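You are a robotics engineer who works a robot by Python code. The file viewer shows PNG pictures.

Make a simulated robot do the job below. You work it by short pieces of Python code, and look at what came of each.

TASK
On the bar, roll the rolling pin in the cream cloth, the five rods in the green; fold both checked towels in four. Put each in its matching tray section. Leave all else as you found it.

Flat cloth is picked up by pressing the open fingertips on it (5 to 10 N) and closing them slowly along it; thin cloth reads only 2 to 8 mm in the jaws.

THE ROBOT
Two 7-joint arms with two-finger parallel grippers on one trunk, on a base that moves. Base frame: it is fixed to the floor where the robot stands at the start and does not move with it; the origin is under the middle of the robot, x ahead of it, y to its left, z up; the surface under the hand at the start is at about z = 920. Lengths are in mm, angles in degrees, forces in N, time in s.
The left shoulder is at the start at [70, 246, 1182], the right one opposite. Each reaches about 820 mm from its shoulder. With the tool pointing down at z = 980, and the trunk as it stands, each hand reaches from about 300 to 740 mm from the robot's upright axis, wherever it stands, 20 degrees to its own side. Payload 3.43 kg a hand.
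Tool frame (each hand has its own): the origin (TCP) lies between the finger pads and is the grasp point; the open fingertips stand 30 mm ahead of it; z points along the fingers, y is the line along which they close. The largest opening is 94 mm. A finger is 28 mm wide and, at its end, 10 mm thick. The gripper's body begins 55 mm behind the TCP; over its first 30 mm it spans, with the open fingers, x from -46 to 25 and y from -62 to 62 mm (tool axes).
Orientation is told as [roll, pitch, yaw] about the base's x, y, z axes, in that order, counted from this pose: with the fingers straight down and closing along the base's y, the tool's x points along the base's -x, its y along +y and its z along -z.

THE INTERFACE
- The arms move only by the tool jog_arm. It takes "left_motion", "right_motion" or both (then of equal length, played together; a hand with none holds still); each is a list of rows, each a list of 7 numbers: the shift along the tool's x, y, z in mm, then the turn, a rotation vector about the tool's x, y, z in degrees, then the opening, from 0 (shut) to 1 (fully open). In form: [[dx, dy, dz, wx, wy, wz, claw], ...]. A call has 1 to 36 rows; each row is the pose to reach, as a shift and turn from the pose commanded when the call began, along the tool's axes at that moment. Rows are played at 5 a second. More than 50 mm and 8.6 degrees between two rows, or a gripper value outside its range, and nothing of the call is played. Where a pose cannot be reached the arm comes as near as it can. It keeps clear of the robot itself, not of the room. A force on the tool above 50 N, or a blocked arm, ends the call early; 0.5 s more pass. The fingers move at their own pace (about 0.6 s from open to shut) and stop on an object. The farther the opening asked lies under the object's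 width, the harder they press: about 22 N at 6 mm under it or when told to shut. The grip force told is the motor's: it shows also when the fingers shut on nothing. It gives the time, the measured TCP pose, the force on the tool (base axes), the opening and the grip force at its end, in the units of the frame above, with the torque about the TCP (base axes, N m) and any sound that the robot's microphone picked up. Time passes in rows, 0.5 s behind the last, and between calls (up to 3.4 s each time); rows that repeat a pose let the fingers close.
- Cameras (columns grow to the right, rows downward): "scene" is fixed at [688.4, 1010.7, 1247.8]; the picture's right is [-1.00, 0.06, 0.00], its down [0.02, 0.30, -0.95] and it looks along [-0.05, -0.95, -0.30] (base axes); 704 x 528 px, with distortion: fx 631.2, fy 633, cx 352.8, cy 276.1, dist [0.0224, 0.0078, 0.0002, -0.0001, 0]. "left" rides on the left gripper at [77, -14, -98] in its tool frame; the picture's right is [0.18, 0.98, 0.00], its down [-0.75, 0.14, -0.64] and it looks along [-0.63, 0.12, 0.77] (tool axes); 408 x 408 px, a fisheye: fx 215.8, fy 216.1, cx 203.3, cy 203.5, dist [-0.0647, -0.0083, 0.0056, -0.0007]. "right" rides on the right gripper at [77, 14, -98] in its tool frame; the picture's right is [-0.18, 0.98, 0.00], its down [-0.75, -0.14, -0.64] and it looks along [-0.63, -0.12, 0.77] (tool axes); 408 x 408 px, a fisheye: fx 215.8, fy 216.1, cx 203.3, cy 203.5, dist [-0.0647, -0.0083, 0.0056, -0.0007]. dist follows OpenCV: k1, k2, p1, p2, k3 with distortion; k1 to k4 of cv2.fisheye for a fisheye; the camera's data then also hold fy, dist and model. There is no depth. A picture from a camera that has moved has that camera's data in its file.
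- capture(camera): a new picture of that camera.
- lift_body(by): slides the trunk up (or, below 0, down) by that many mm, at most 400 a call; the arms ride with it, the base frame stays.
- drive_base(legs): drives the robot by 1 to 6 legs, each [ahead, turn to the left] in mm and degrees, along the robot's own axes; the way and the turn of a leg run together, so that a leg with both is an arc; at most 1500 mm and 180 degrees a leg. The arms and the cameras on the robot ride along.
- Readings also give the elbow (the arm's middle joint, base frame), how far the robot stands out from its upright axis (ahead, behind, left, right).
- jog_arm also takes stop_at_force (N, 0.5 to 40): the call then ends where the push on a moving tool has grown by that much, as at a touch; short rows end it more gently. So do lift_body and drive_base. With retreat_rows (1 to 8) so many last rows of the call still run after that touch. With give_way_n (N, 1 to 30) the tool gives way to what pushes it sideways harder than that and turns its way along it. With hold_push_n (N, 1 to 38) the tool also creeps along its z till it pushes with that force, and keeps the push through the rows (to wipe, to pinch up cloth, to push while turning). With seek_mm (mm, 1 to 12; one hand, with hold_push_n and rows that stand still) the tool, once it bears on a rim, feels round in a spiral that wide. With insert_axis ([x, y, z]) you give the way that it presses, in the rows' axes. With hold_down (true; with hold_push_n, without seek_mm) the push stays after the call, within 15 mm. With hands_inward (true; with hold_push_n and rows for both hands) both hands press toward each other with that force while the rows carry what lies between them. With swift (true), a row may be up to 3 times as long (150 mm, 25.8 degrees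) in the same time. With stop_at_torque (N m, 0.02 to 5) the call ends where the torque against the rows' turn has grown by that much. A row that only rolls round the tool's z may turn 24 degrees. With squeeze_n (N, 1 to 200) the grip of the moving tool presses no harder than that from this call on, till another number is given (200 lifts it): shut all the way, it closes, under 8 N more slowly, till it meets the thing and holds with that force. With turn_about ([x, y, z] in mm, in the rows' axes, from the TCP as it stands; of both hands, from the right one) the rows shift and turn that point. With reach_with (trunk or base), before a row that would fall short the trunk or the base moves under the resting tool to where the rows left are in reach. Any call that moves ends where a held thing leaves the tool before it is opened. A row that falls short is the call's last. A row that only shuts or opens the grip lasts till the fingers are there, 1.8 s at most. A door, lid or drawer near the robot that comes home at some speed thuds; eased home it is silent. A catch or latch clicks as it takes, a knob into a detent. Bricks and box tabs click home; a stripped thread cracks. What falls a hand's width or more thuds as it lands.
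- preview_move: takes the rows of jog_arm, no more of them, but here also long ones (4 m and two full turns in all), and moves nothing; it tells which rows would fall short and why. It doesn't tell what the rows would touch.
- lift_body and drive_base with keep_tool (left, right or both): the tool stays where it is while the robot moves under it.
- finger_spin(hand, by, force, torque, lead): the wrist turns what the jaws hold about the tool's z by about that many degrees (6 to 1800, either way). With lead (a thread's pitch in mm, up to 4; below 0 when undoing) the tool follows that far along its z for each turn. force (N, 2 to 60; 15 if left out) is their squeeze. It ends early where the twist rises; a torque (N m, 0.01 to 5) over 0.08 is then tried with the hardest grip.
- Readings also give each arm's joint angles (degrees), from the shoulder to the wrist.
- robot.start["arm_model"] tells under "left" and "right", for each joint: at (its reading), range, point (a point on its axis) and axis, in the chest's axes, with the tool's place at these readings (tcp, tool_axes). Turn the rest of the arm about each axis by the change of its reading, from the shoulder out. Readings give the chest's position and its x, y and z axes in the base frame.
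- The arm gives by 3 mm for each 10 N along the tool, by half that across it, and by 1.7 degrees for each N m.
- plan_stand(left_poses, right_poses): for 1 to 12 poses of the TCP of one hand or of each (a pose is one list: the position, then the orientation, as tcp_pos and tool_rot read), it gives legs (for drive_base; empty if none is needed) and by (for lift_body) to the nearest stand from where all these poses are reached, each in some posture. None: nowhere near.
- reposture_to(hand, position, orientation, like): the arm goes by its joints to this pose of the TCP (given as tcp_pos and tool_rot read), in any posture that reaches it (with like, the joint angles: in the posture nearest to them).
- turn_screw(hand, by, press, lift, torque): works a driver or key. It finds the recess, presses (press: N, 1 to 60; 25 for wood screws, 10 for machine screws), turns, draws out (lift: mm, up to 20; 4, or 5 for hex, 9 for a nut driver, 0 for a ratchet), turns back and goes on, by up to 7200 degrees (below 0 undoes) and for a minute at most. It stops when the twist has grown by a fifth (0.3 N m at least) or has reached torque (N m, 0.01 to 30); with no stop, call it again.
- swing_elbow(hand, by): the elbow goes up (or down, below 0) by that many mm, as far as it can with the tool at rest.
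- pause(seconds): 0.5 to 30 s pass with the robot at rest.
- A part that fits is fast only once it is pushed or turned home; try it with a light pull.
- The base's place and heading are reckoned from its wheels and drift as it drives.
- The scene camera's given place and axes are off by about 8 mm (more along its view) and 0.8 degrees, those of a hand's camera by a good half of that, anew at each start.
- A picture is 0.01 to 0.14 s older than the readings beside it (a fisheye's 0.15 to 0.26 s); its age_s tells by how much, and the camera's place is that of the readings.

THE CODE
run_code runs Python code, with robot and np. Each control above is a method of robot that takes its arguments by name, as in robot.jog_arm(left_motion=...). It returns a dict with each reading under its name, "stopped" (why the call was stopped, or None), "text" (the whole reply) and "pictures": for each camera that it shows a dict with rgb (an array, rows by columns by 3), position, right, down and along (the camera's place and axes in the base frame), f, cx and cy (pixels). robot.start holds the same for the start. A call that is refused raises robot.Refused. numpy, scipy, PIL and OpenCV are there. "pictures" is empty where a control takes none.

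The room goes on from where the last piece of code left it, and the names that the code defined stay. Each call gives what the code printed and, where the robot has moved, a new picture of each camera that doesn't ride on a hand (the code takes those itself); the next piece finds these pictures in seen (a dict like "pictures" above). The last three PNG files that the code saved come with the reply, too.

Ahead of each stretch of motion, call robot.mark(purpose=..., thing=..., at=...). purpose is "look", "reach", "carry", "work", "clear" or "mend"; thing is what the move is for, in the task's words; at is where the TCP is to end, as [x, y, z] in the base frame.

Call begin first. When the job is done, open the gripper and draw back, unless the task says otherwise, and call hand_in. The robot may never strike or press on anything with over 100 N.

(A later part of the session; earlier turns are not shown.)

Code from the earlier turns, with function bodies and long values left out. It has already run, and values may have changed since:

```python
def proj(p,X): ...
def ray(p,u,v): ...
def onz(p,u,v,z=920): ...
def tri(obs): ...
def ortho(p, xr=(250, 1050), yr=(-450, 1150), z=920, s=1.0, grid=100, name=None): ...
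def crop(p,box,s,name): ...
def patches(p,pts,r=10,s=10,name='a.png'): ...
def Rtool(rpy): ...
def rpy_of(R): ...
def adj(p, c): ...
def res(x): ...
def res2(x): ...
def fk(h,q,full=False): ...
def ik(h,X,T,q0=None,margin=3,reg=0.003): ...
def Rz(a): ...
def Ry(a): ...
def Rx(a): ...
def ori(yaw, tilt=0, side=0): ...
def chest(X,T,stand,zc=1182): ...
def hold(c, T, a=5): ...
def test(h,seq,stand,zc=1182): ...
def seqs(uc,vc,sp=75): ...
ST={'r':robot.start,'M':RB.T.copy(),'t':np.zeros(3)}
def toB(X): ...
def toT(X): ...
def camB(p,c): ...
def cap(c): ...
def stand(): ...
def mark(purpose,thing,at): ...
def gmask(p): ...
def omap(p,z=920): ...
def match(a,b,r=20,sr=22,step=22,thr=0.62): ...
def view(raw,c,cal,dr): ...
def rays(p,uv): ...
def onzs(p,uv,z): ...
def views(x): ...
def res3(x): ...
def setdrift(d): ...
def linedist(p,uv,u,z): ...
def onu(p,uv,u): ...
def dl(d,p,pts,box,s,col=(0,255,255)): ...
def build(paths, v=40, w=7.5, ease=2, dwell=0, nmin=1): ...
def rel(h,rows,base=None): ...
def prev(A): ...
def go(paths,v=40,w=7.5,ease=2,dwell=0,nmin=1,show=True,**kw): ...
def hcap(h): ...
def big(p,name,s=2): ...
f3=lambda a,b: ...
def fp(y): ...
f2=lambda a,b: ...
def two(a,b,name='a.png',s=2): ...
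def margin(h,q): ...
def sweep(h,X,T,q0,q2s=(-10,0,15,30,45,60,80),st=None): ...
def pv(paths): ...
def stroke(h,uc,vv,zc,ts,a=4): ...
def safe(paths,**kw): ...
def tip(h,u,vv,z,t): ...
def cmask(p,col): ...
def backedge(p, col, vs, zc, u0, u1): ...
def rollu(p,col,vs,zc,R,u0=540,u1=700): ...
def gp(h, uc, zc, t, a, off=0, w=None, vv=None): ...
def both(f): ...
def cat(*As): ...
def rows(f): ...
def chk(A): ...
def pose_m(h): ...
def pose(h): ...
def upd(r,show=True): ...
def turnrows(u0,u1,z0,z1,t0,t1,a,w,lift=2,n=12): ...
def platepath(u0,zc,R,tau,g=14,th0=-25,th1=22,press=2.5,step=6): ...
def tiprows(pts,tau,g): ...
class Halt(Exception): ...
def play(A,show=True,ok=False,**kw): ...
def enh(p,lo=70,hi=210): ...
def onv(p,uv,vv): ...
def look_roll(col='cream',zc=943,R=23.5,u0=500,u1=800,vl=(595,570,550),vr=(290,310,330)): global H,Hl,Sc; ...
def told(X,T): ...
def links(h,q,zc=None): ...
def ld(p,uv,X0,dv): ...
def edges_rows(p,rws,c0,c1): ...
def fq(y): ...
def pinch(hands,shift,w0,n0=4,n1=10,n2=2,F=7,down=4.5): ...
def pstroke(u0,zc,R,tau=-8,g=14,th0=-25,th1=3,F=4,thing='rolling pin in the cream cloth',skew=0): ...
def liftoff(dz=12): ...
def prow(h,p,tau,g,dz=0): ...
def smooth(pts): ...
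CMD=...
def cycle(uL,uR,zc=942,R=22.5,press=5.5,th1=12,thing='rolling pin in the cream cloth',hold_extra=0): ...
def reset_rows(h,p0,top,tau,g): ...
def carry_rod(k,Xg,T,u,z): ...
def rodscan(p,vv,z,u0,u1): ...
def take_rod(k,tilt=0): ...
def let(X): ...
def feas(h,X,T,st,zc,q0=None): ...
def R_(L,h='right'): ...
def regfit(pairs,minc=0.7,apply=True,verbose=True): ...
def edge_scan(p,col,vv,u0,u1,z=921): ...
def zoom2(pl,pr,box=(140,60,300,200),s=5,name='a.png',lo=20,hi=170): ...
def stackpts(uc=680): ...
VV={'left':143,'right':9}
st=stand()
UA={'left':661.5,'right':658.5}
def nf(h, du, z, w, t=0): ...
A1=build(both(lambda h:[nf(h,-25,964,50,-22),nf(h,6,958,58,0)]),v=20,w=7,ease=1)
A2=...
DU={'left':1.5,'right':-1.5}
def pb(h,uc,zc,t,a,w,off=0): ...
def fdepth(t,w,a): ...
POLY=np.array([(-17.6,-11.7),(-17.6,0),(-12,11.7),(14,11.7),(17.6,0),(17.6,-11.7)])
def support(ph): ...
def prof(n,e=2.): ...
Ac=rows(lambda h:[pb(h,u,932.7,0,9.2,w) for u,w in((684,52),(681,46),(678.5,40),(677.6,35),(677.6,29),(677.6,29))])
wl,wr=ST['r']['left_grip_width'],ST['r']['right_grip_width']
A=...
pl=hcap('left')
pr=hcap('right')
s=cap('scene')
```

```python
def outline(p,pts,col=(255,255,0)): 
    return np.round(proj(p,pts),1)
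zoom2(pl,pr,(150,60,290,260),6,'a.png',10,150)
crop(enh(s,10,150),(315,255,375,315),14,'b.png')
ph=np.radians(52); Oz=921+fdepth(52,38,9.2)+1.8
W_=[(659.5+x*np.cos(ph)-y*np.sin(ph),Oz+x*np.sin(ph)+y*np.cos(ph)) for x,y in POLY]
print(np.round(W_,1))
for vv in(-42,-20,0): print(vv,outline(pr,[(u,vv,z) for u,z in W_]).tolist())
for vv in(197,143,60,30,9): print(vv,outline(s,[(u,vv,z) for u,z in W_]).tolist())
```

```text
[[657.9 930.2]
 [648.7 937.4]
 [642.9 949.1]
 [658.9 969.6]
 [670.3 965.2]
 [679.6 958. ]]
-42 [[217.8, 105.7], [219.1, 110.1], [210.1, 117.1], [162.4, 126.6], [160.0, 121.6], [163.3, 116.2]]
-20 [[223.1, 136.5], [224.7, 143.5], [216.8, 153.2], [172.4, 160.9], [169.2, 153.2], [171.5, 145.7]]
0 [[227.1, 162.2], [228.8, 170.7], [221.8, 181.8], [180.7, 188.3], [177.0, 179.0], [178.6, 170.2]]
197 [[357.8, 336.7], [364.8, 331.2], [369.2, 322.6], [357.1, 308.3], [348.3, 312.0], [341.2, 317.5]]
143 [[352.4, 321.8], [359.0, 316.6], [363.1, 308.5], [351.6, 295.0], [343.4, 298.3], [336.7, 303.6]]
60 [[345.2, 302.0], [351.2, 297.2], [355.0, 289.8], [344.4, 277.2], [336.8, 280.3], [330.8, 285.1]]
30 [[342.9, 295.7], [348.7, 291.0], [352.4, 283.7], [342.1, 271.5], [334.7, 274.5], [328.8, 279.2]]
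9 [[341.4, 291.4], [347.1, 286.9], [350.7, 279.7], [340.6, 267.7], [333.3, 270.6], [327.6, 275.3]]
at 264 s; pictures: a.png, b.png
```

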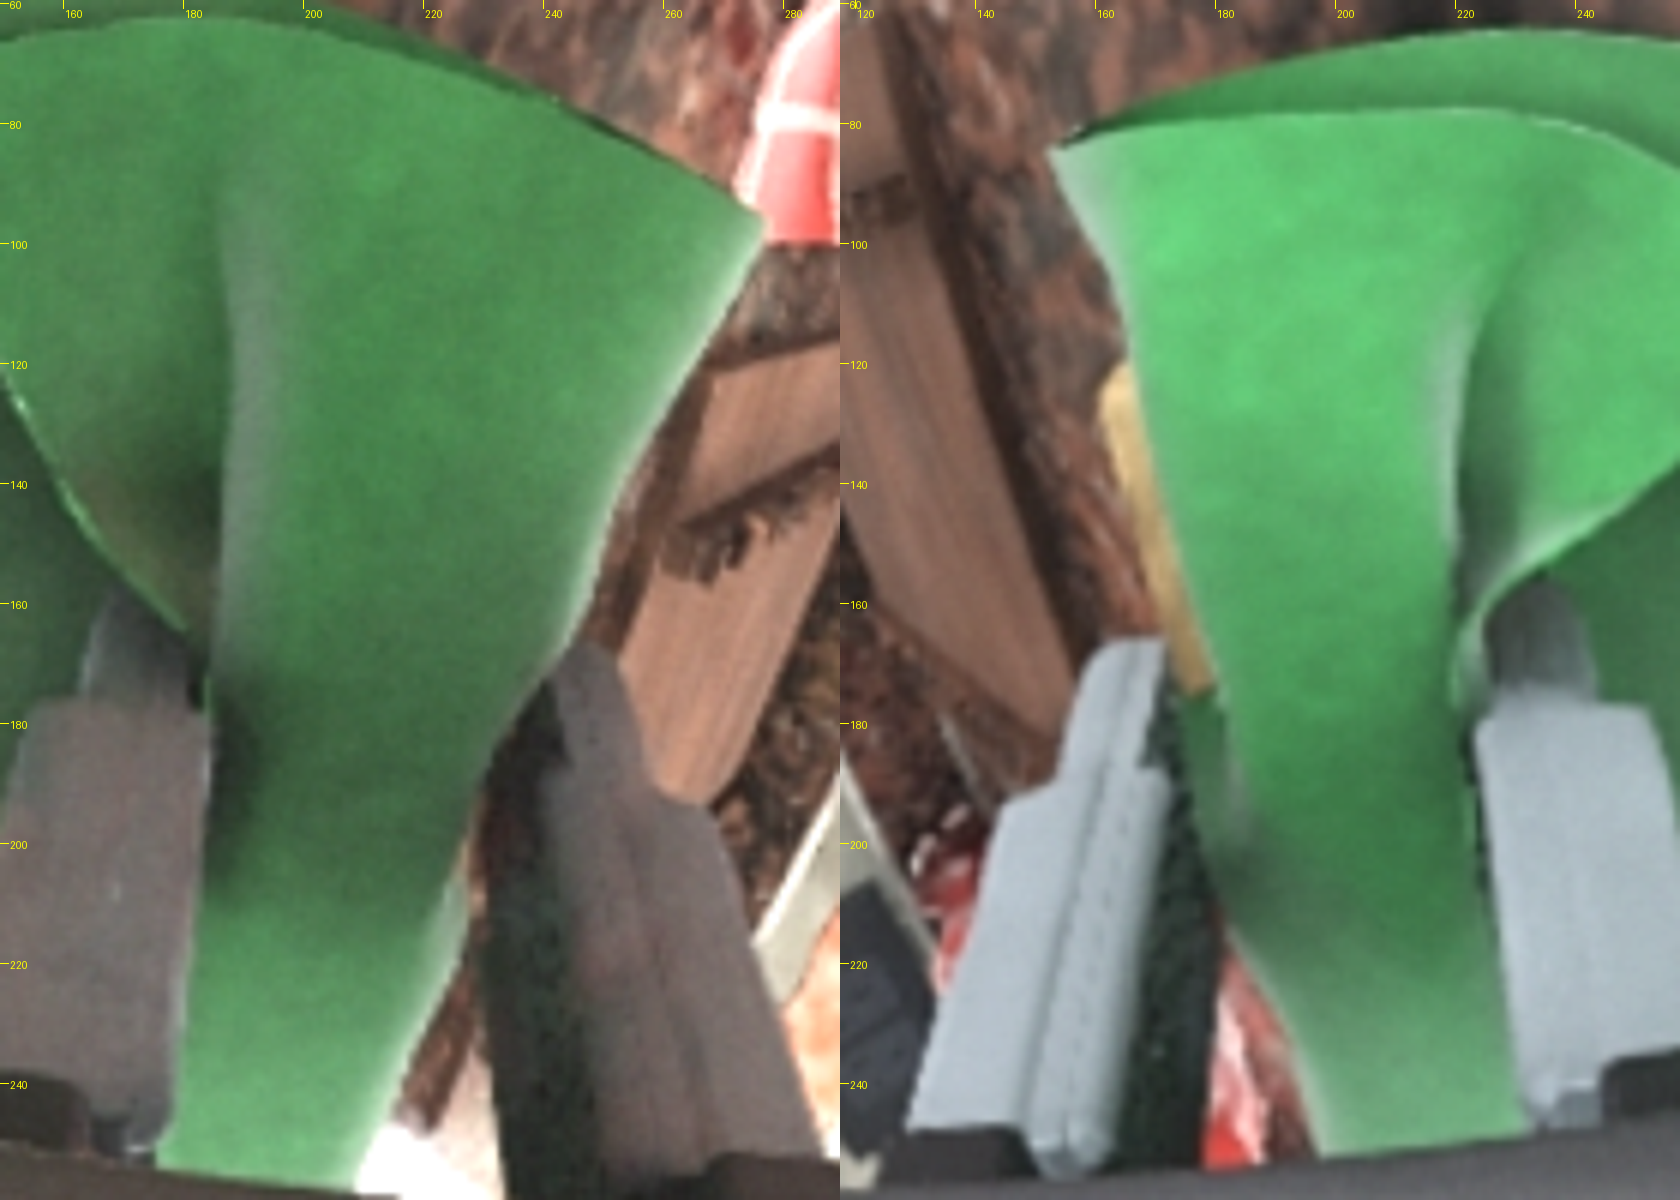

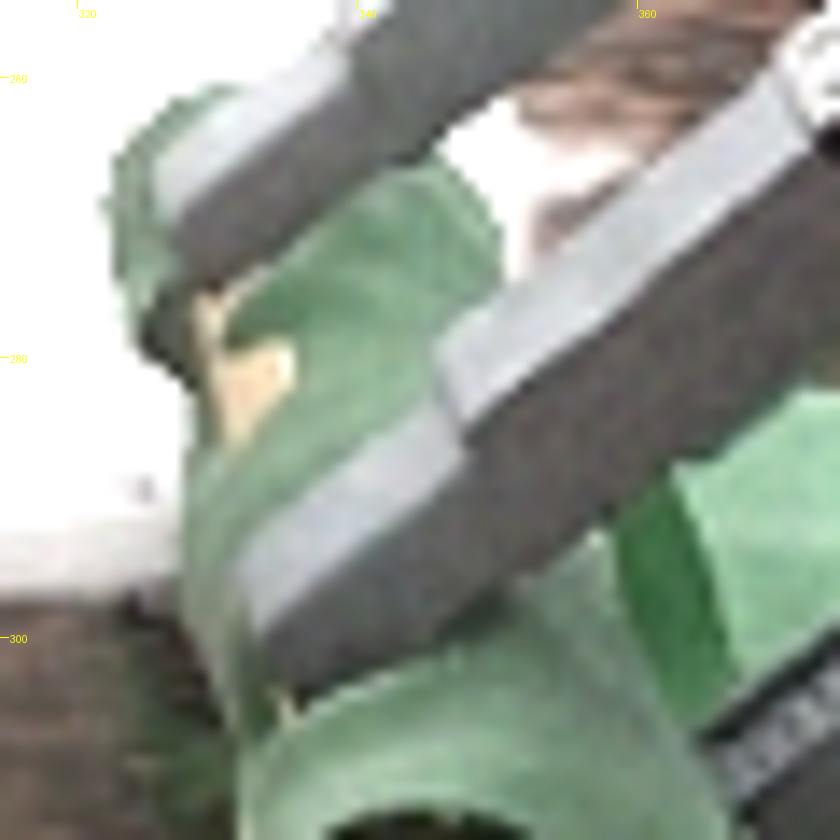

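```python
B={'u':660.6,'z':921+fdepth(52,38,9.2)+1.8,'ph':52}
mark('work','roll the rods in the green cloth',pb('right',B['u'],B['z'],-52,9,46,4)[0])
CMD['right']=None
A={'right':[(lambda a:(a[0],a[1],a[2]/94))(pb('right',B['u'],B['z'],-52,a_,w_,o_)) for a_,w_,o_ in((9.2,29,1),(9.2,42,3),(9.2,46,4.5))]}
play(A)
pl=hcap('left');pr=hcap('right'); s=cap('scene')
zoom2(pl,pr,(150,60,290,260),5,'a.png',10,150)
crop(enh(s,10,150),(315,255,395,355),10,'b.png')
```

```text
t 265.7 stopped: None stand [184.1 251.  -15.3] chest z 1185.2
  left [646.5 142.4 963.4] z [ 0.79 -0.   -0.61] y [ 0.61 -0.    0.79] w 35.6 gf 14.7 F [-5.0, 1.2, -2.2] q [129  -9  45 115 -91 -79  76]
  right [644.4   9.7 966.5] z [ 0.78  0.   -0.62] y [-0.62 -0.   -0.78] w 46.2 gf 0.2 F [-0.2, -1.2, -0.4] q [ 132   23   28  129 -147  -52   54]
   ['stops so far: 2, the hardest at 62 N']
at 266 s; pictures: scene, a.png, b.png
```

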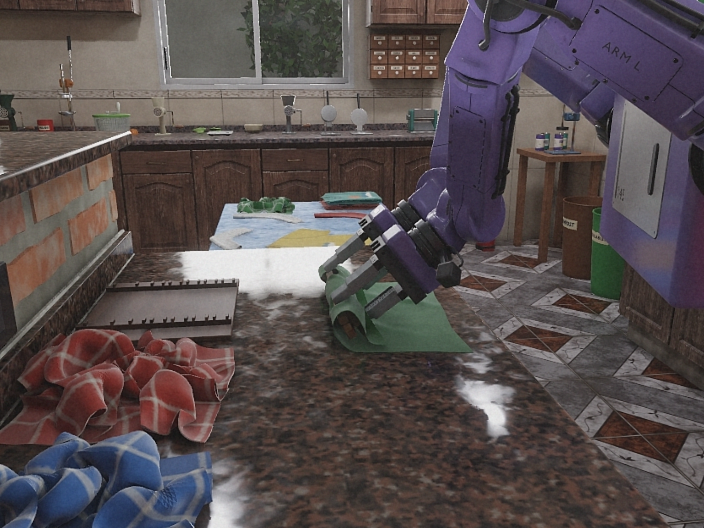

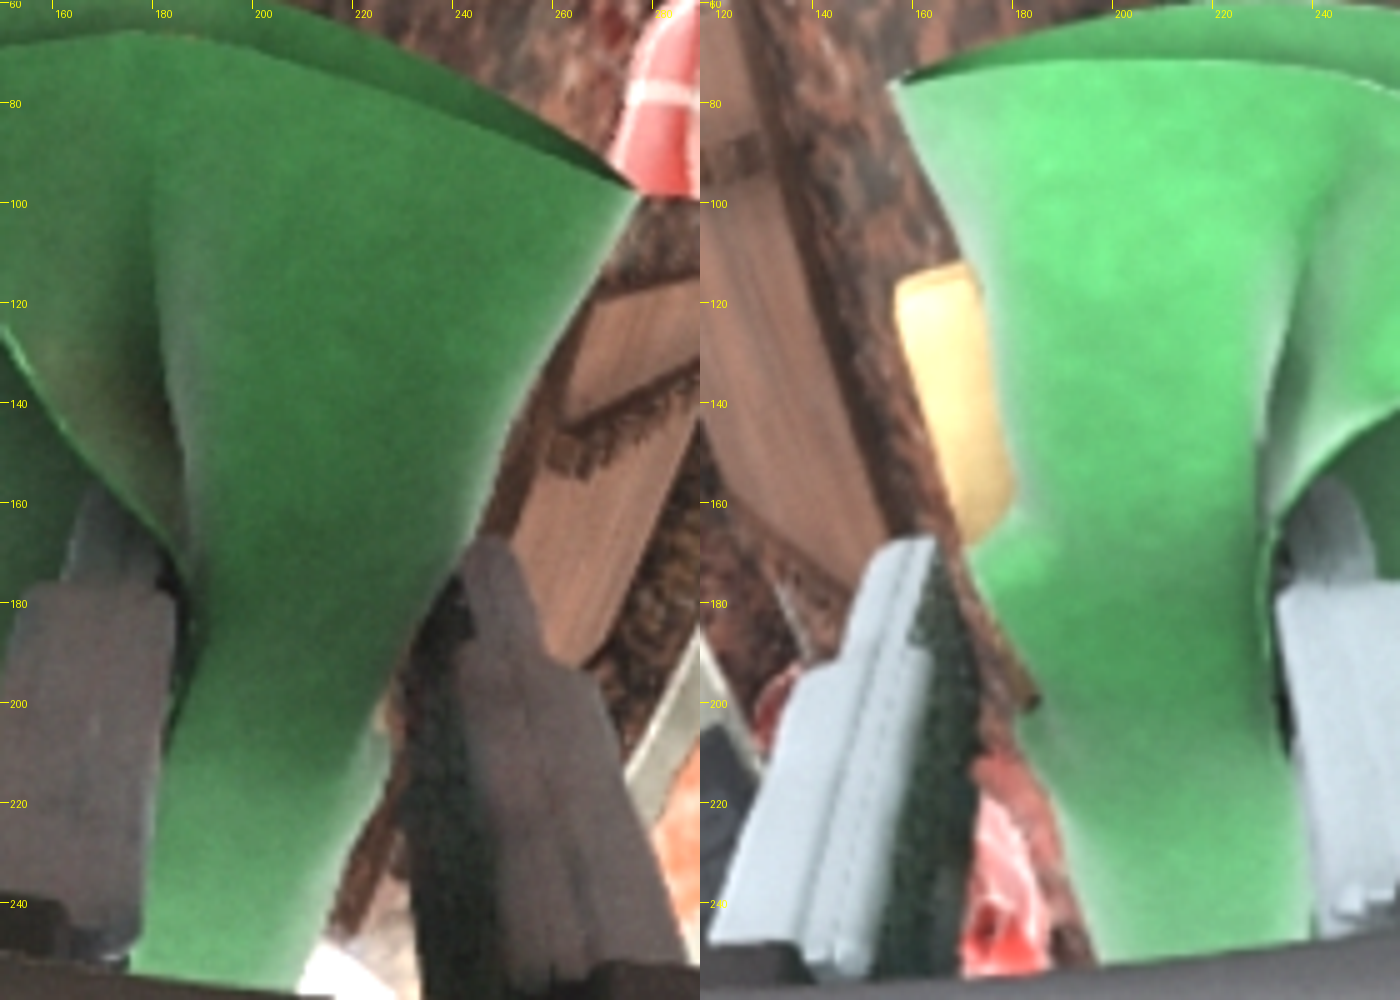

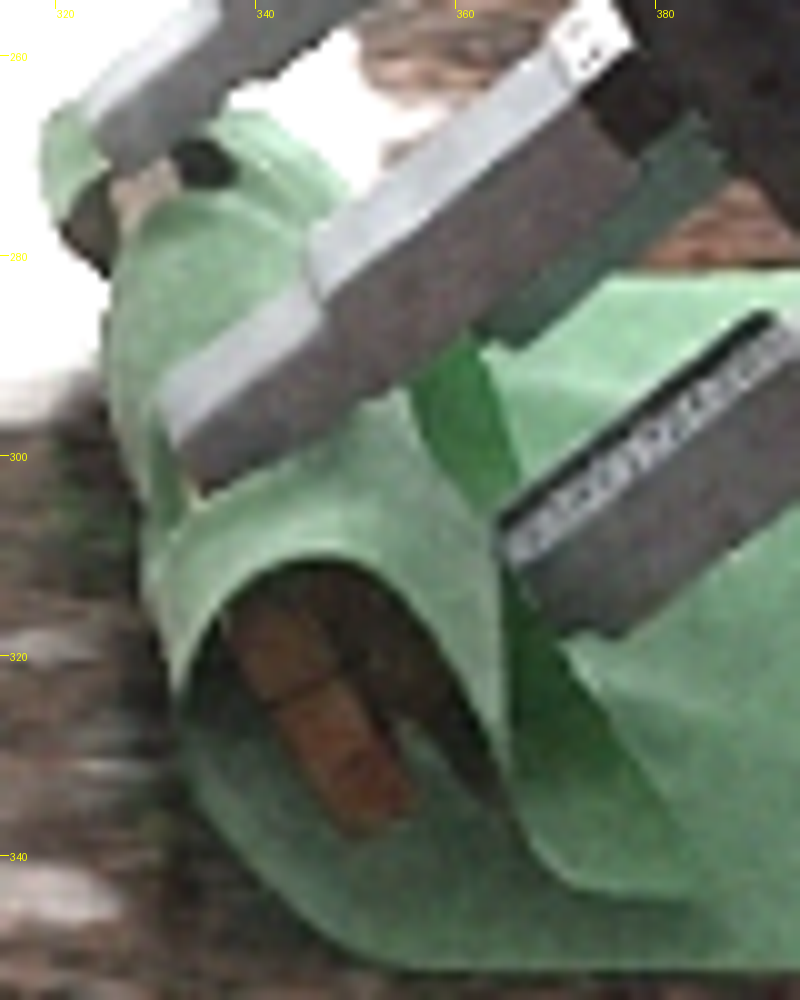

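```python
for px in((157,116),(171,112),(160,121)): print('C end',px,np.round(onv(pr,px,-42),1))
for px in((168,168),(181,160)): print('strap',px,np.round(onv(pr,px,-12),1))
for px in((172,172),(229,165),(231,185)): print('sil',px,np.round(onv(pr,px,-5),1))
for n_,px in(('C',(341,319)),('B',(345.5,326)),('A',(350.5,333)),('D',(361,330)),('E',(354,321))): print(n_,np.round(onv(s,px,197),1))
for px in((320.5,277),(325.5,271.5),(332,271),(326,282)): print('scene C end',px,np.round(onv(s,px,-42),1),np.round(onv(s,px,-10),1))
big(enh(pr,10,170),'a.png',3)
```

```text
C end (157, 116) [678.1 -42.  964.9]
C end (171, 112) [674.3 -42.  956.7]
C end (160, 121) [664.5 -42.  969.8]
strap (168, 168) [665. -12. 973.]
strap (181, 160) [666.2 -12.  962.5]
sil (172, 172) [670.1  -5.  969.1]
sil (229, 165) [645.3  -5.  941.6]
sil (231, 185) [629.2  -5.  955.8]
C [679.8 197.  956. ]
B [674. 197. 946.]
A [667.5 197.  935.9]
D [653.7 197.  939.4]
E [662.9 197.  952.4]
scene C end (320.5, 277) [686.7 -42.  939.8] [689.2 -10.  949.7]
scene C end (325.5, 271.5) [678.3 -42.  949. ] [681.1 -10.  958.6]
scene C end (332, 271) [667.5 -42.  949.4] [670.6 -10.  959. ]
scene C end (326, 282) [677.7 -42.  930.8] [680.5 -10.  941. ]
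at 266 s; pictures: a.png
```

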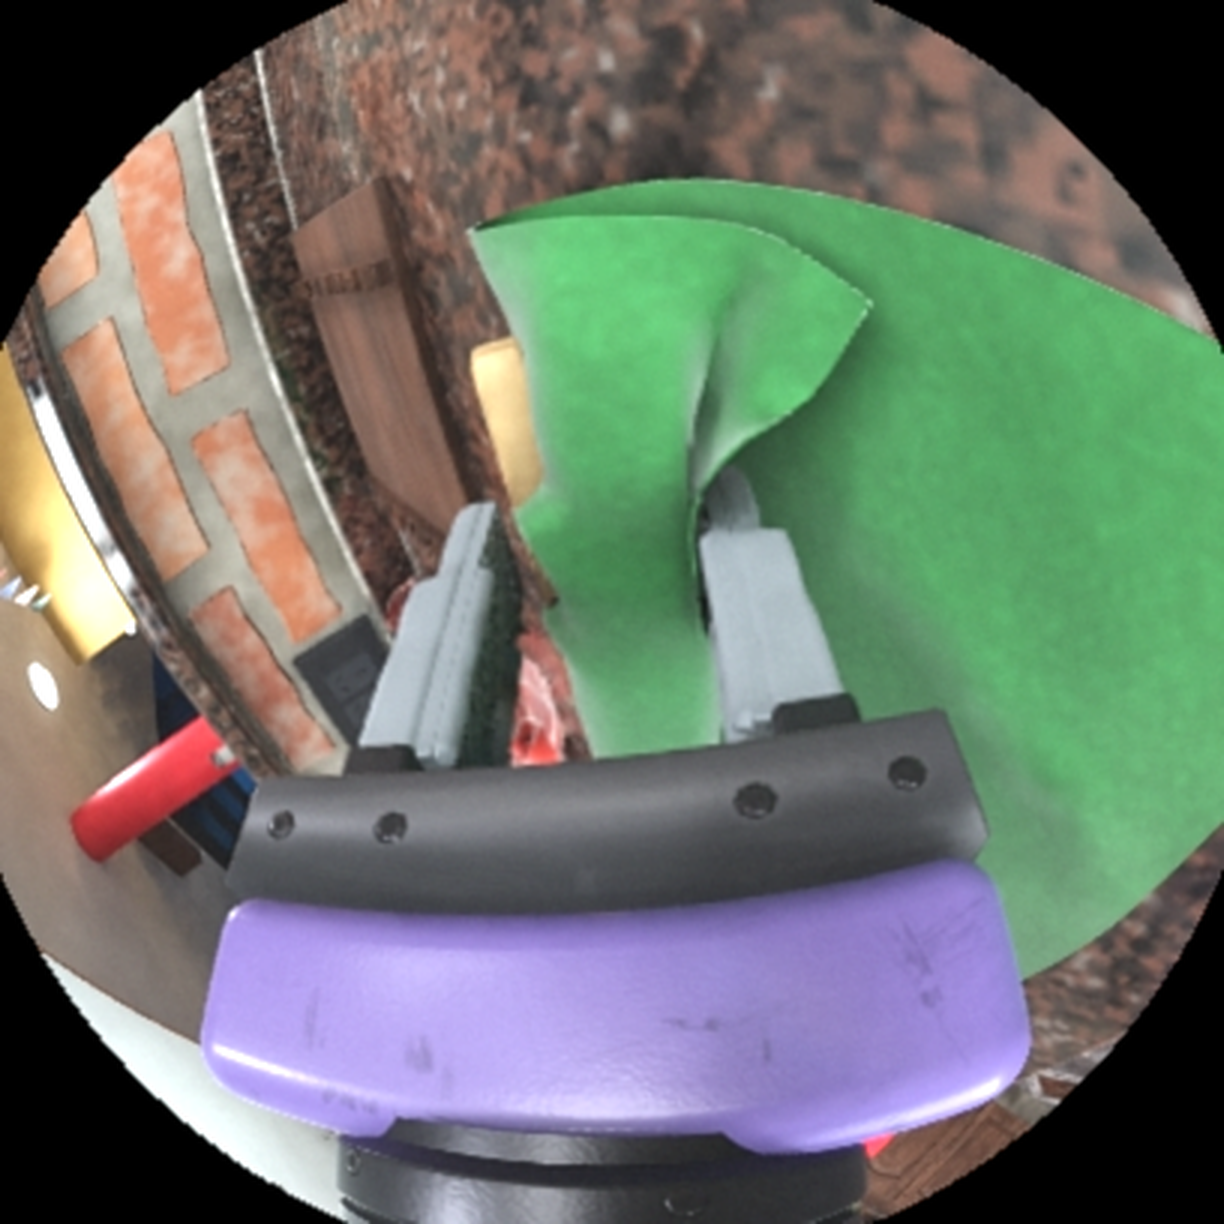

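```python
def RW(h,L): return {h:[(a[0],a[1],a[2]/94) for a in L]}
def swing(h,c0,t0,a0,w0,o0,c1,t1,a1,w1,back=-24,wmid=50,n=15):
    # open hand from one grip round the bundle to the next
    L=[]
    for a_,o_ in((a0-5,o0),(a0-14,o0),(a0-24,o0*0.7)): L.append(gp(h,c0[0],c0[1],t0,a_,o_,w0))
    ks=prof(n,1.6)
    for k in ks:
        c=np.array(c0)*(1-k)+np.array(c1)*k
        a_=np.interp(k,[0,0.12,0.8,1],[a0-24,back,back,back+10])
        L.append(gp(h,c[0],c[1],t0+(t1-t0)*k,a_,o0*0.7*(1-k),np.interp(k,[0,0.3,0.7,1],[w0,wmid,wmid,w1])))
    for k in(0.5,0.85,1): L.append(gp(h,c1[0],c1[1],t1,back+10+(a1-back-10)*k,0,w1))
    return RW(h,L)
mark('work','roll the rods in the green cloth',gp('right',667,945.5,32,5,0,46)[0])
A=swing('right',(659.1,B['z']),-52,9.2,46,4.5,(667,945.5),32,5,46,n=12)
if chk(A): play(A)
pl=hcap('left');pr=hcap('right'); s=cap('scene')
zoom2(pl,pr,(130,40,290,240),5,'a.png',10,150)
crop(enh(s,10,150),(305,255,395,355),10,'b.png')
```

```text
t 270.2 stopped: None stand [184.1 251.  -15.3] chest z 1185.0
  left [646.4 142.6 963.7] z [ 0.79 -0.   -0.62] y [ 0.62 -0.    0.79] w 34.6 gf 19.7 F [-4.4, 1.7, -1.5] q [129  -9  45 115 -91 -79  76]
  right [680.6   8.9 966.8] z [-0.53 -0.   -0.85] y [-0.85 -0.    0.53] w 46.2 gf 0.0 F [0.2, 1.7, 1.4] q [ 105   -1   39   48    9 -122  -34]
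   ['stops so far: 2, the hardest at 62 N']
at 270 s; pictures: scene, a.png, b.png
```

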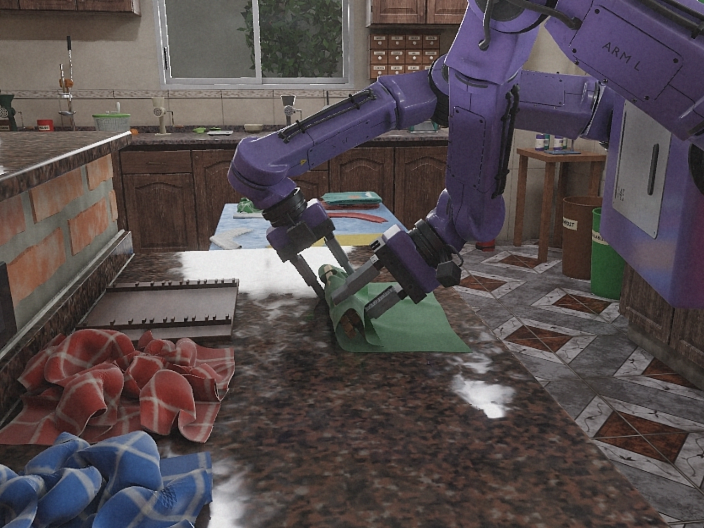

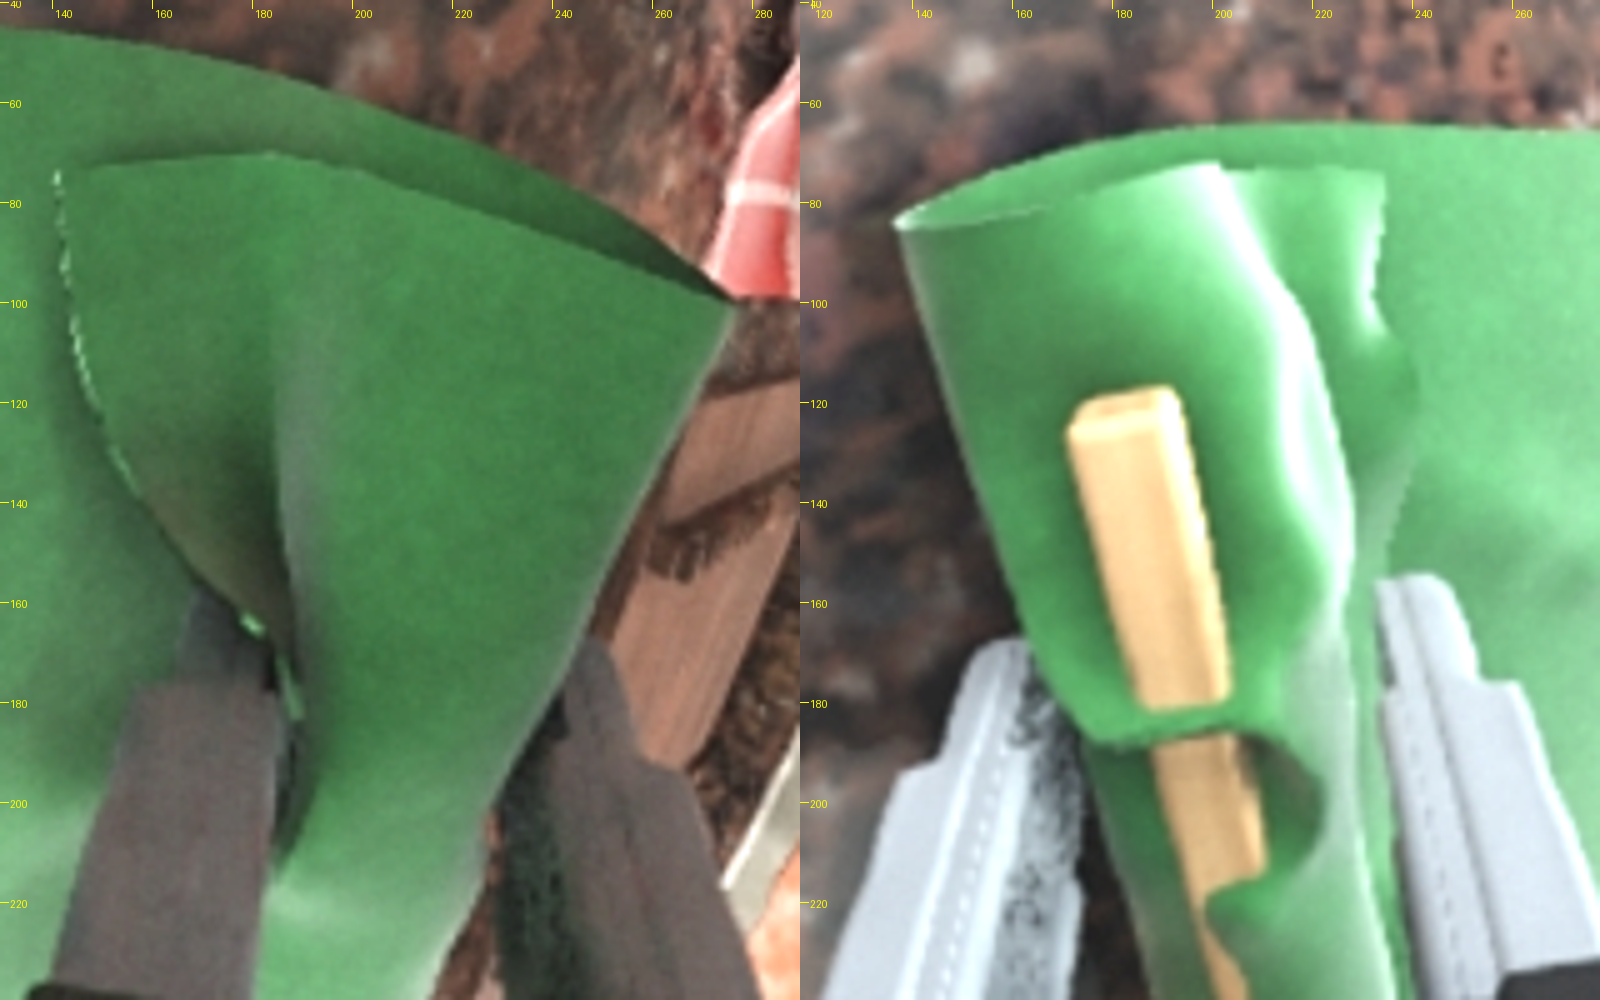

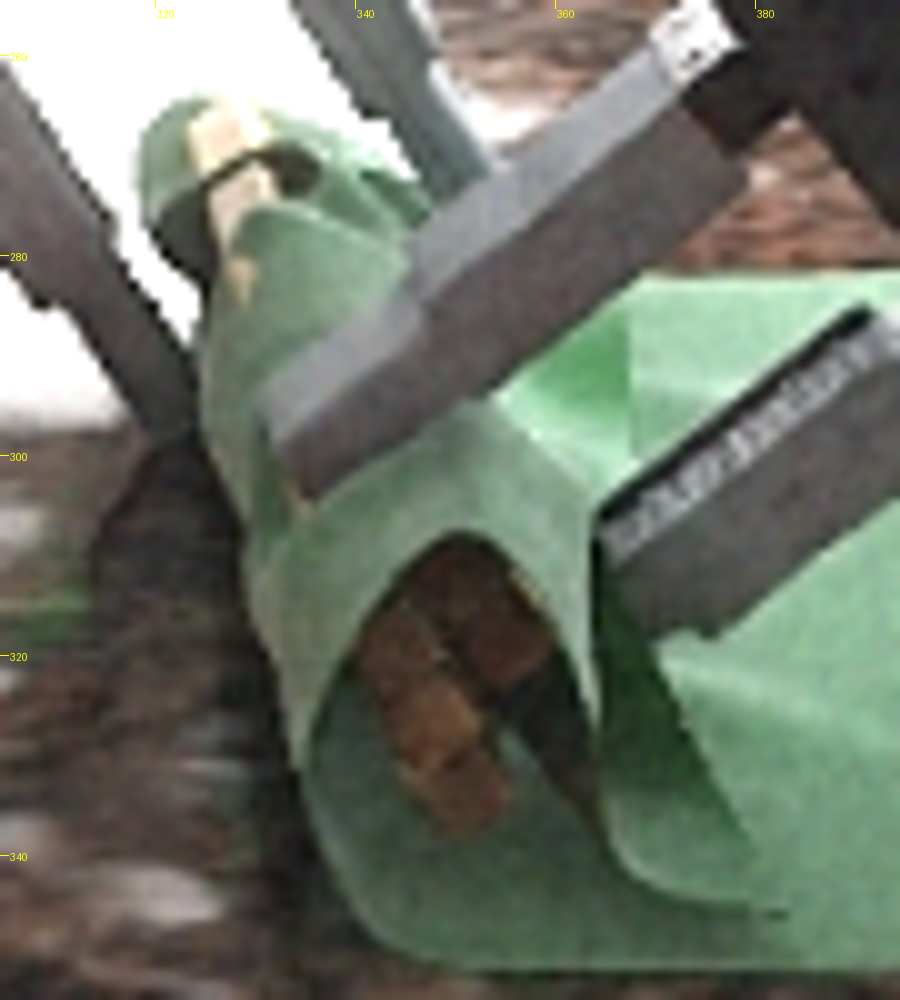

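```python
def deep(h,uc,t,w,clear=1.5,zc=940,wreal=None):
    # grip pose round (uc,zc) with the lower fingertip 'clear' above the cloth
    ww=w if wreal is None else wreal; tr=np.radians(abs(t))
    a=(zc-921-clear-(ww/2+10)*np.sin(tr))/np.cos(tr)
    return gp(h,uc,zc,t,a,0,w)
mark('work','roll the rods in the green cloth',deep('right',664,15,30)[0])
A=RW('right',[deep('right',665.5,27,50,2.5),deep('right',664.5,20,50,2),deep('right',664,15,50),deep('right',664,15,50)])
play(A,show=False)
A=RW('right',[deep('right',664,15,w,1.5,wreal=wr) for w,wr in((44,48),(38,42),(32,38),(26,34),(20,32),(18,32),(18,32))])
play(A,squeeze_n=5)
pl=hcap('left');pr=hcap('right'); s=cap('scene')
zoom2(pl,pr,(130,40,290,240),5,'a.png',10,150)
crop(enh(s,10,150),(305,255,395,355),10,'b.png')
```

```text
['stops so far: 2, the hardest at 62 N']
t 274.0 stopped: None stand [184.1 251.  -15.3] chest z 1184.5
  left [646.3 142.7 963.6] z [ 0.79 -0.   -0.61] y [ 0.61 -0.01  0.79] w 34.6 gf 20.0 F [-5.1, 1.0, -0.7] q [129  -9  45 115 -91 -79  76]
  right [669.1   8.1 959. ] z [-0.26 -0.   -0.97] y [-0.97  0.    0.26] w 33.6 gf 3.0 F [0.3, 0.6, 2.0] q [116  10  40  75 -15 -88 -41]
   ['stops so far: 2, the hardest at 62 N']
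at 274 s; pictures: scene, a.png, b.png
```

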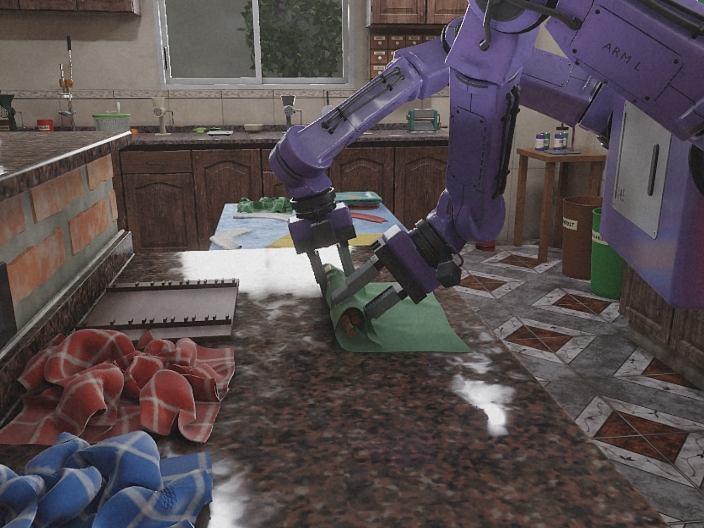

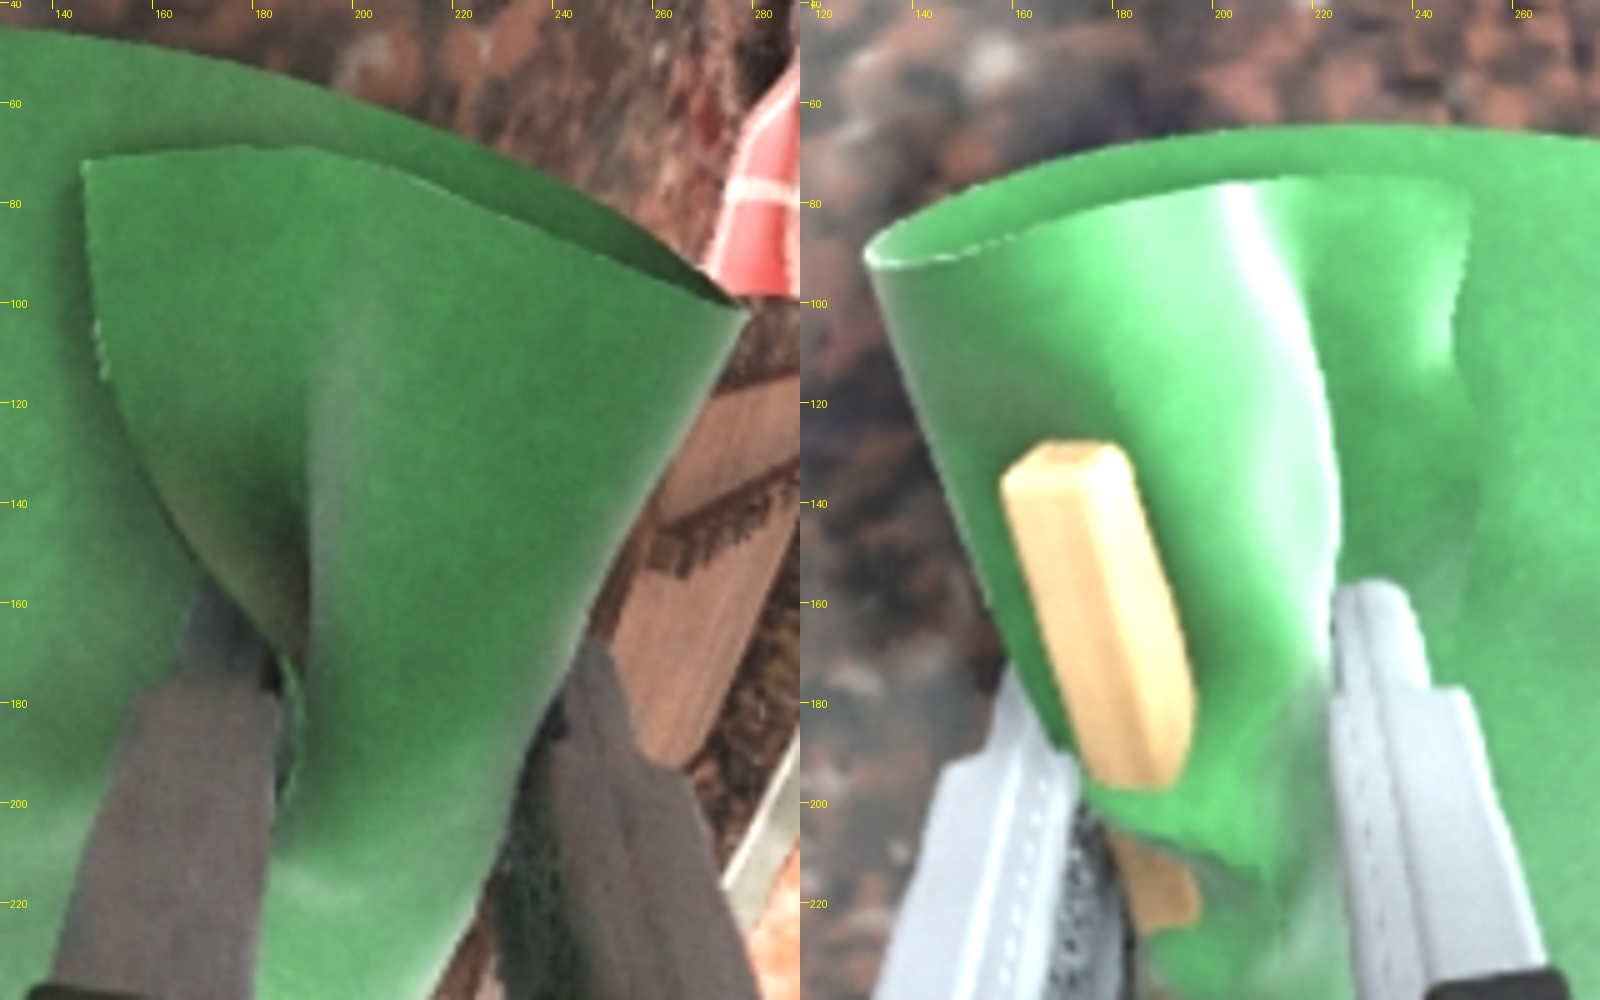

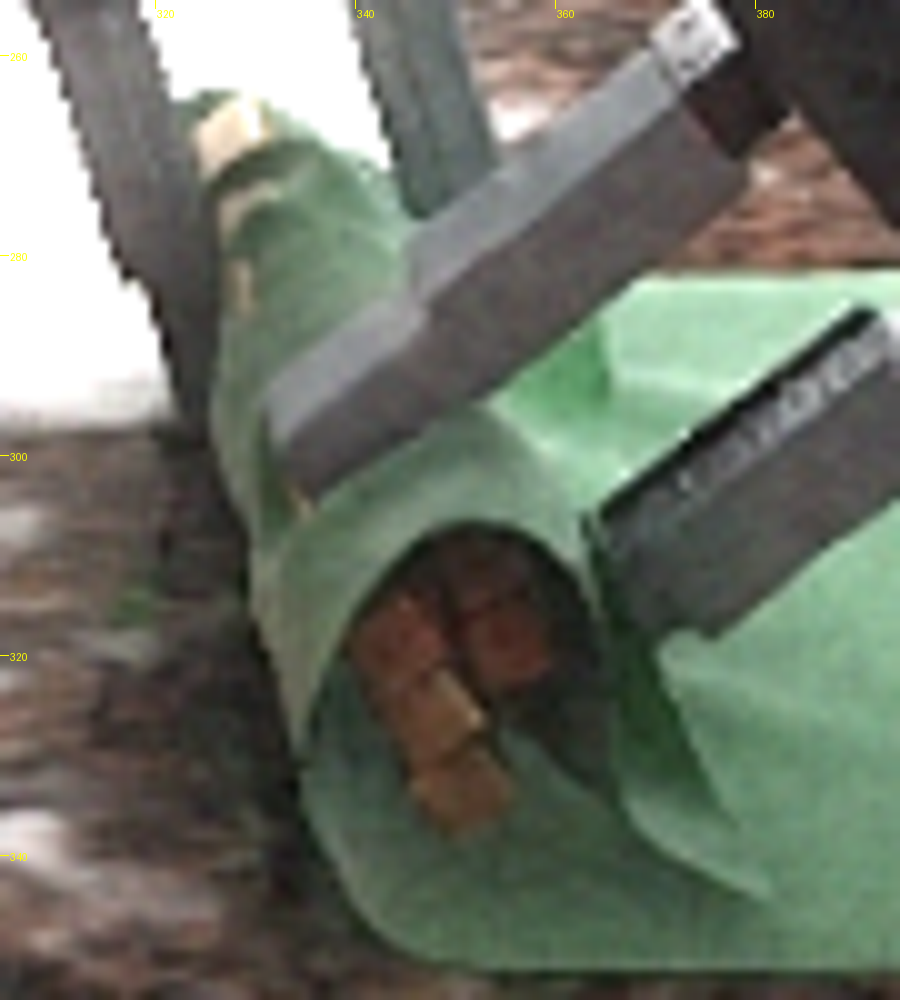

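```python
mark('work','roll the rods in the green cloth',deep('left',665,15,30)[0])
CMD['left']=None
A0=RW('left',[gp('left',662.1,B['z'],-52,a_,o_,w_) for a_,w_,o_ in((9.2,29,1),(9.2,42,3))])
A1=swing('left',(662.1,B['z']),-52,9.2,45,4.2,(667,940),15,8,52,back=-26,wmid=56,n=10)
A=cat(A0,A1)
if chk(A): play(A)
pl=hcap('left');pr=hcap('right'); s=cap('scene')
zoom2(pl,pr,(130,40,290,240),5,'a.png',10,150)
crop(enh(s,10,150),(305,255,395,355),10,'b.png')
```

```text
t 278.0 stopped: None stand [184.1 251.  -15.3] chest z 1185.1
  left [672.6 143.3 961.3] z [-0.26 -0.   -0.96] y [ 0.96  0.01 -0.26] w 52.2 gf 0.0 F [0.8, -1.3, 1.3] q [105  14  62  78 -28 -90   5]
  right [668.7   8.2 958.5] z [-0.26 -0.   -0.97] y [-0.97  0.    0.26] w 27.2 gf 3.7 F [-0.4, 0.7, 1.4] q [116  10  40  75 -15 -88 -41]
   ['stops so far: 2, the hardest at 62 N']
at 278 s; pictures: scene, a.png, b.png
```

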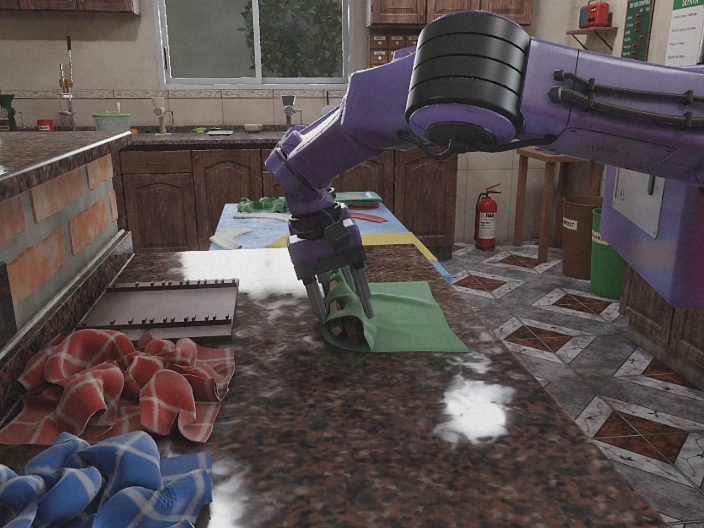

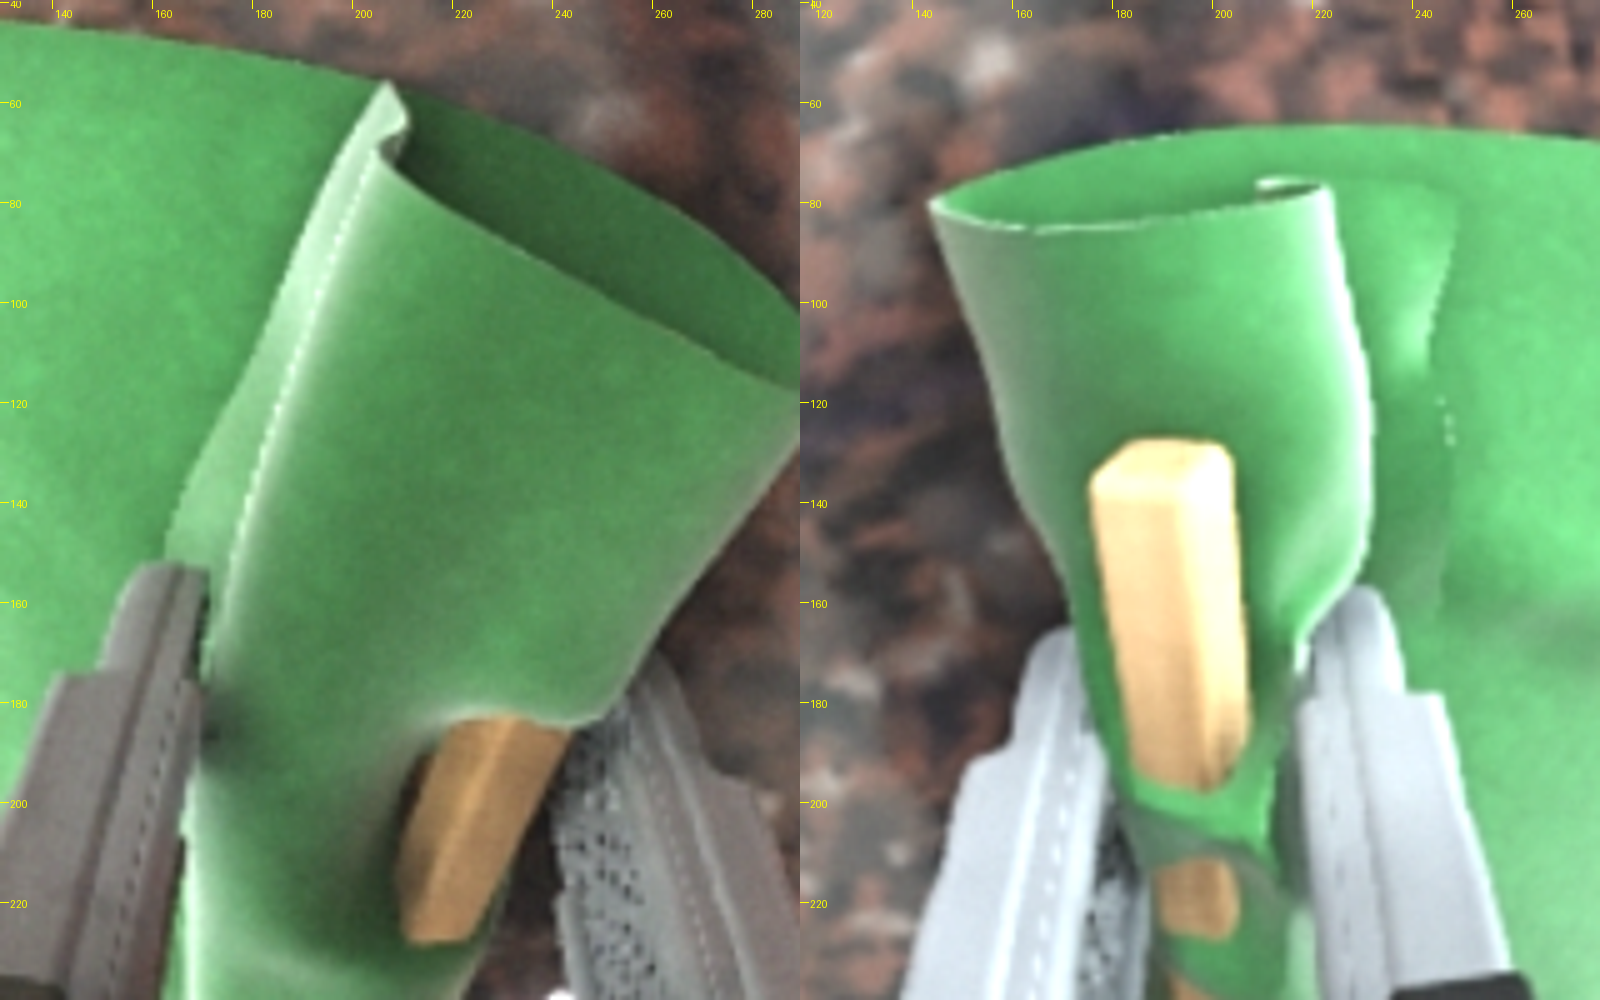

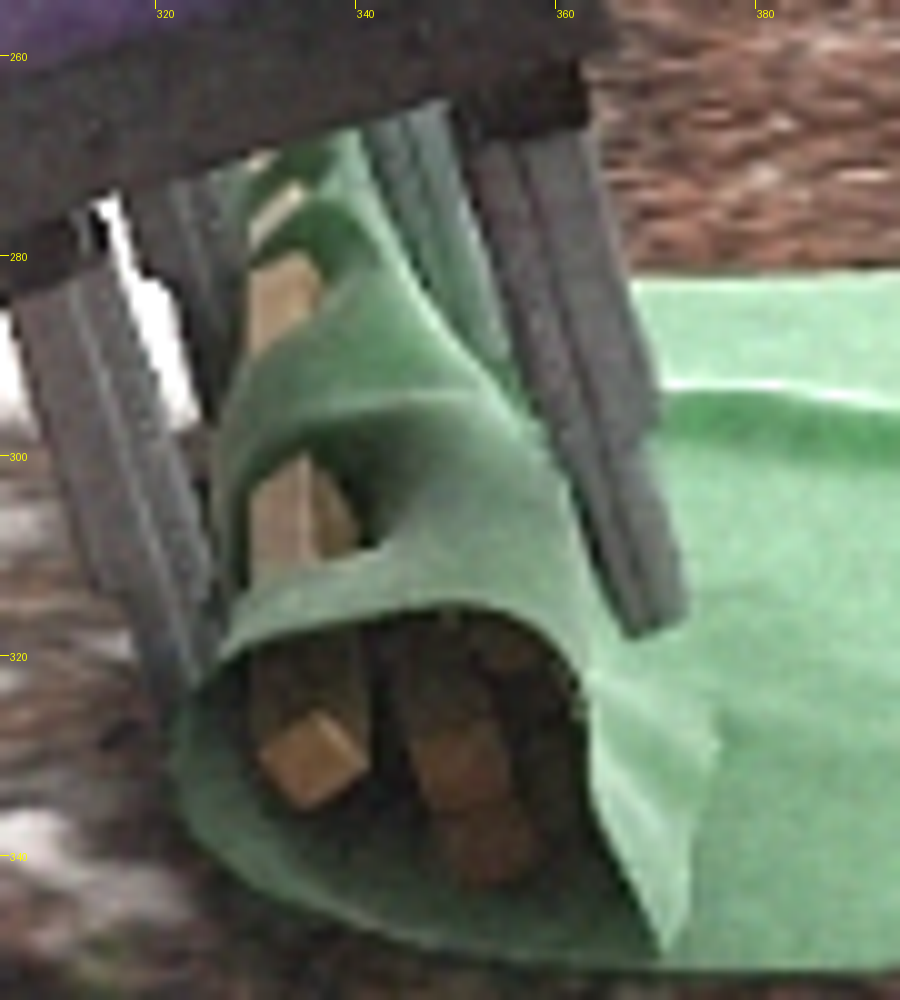

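```python
mark('mend','rod caught in the green cloth',deep('left',664,0,30)[0])
A=RW('left',[deep('left',u,15,w,1.5,wreal=wr) for u,w,wr in((668,50,52),(668,44,48),(667.5,38,42),(667,32,38),(666,26,34),(665.5,20,32),(665,18,32),(665,18,32))])
play(A,squeeze_n=4)
pl=hcap('left');pr=hcap('right'); s=cap('scene')
zoom2(pl,pr,(130,40,290,240),5,'a.png',10,150)
crop(enh(s,10,150),(305,255,395,355),10,'b.png')
```

```text
t 281.0 stopped: None stand [184.1 251.  -15.3] chest z 1185.1
  left [668.9 142.6 960.8] z [-0.25 -0.   -0.97] y [ 0.97 -0.   -0.25] w 31.6 gf 3.2 F [1.5, -2.5, 6.4] q [105  14  62  79 -29 -89   5]
  right [667.7   7.9 958.6] z [-0.26 -0.   -0.97] y [-0.97  0.    0.26] w 26.4 gf 5.9 F [-0.2, 0.6, 0.6] q [116  10  40  75 -15 -87 -41]
   ['stops so far: 2, the hardest at 62 N']
at 281 s; pictures: scene, a.png, b.png
```

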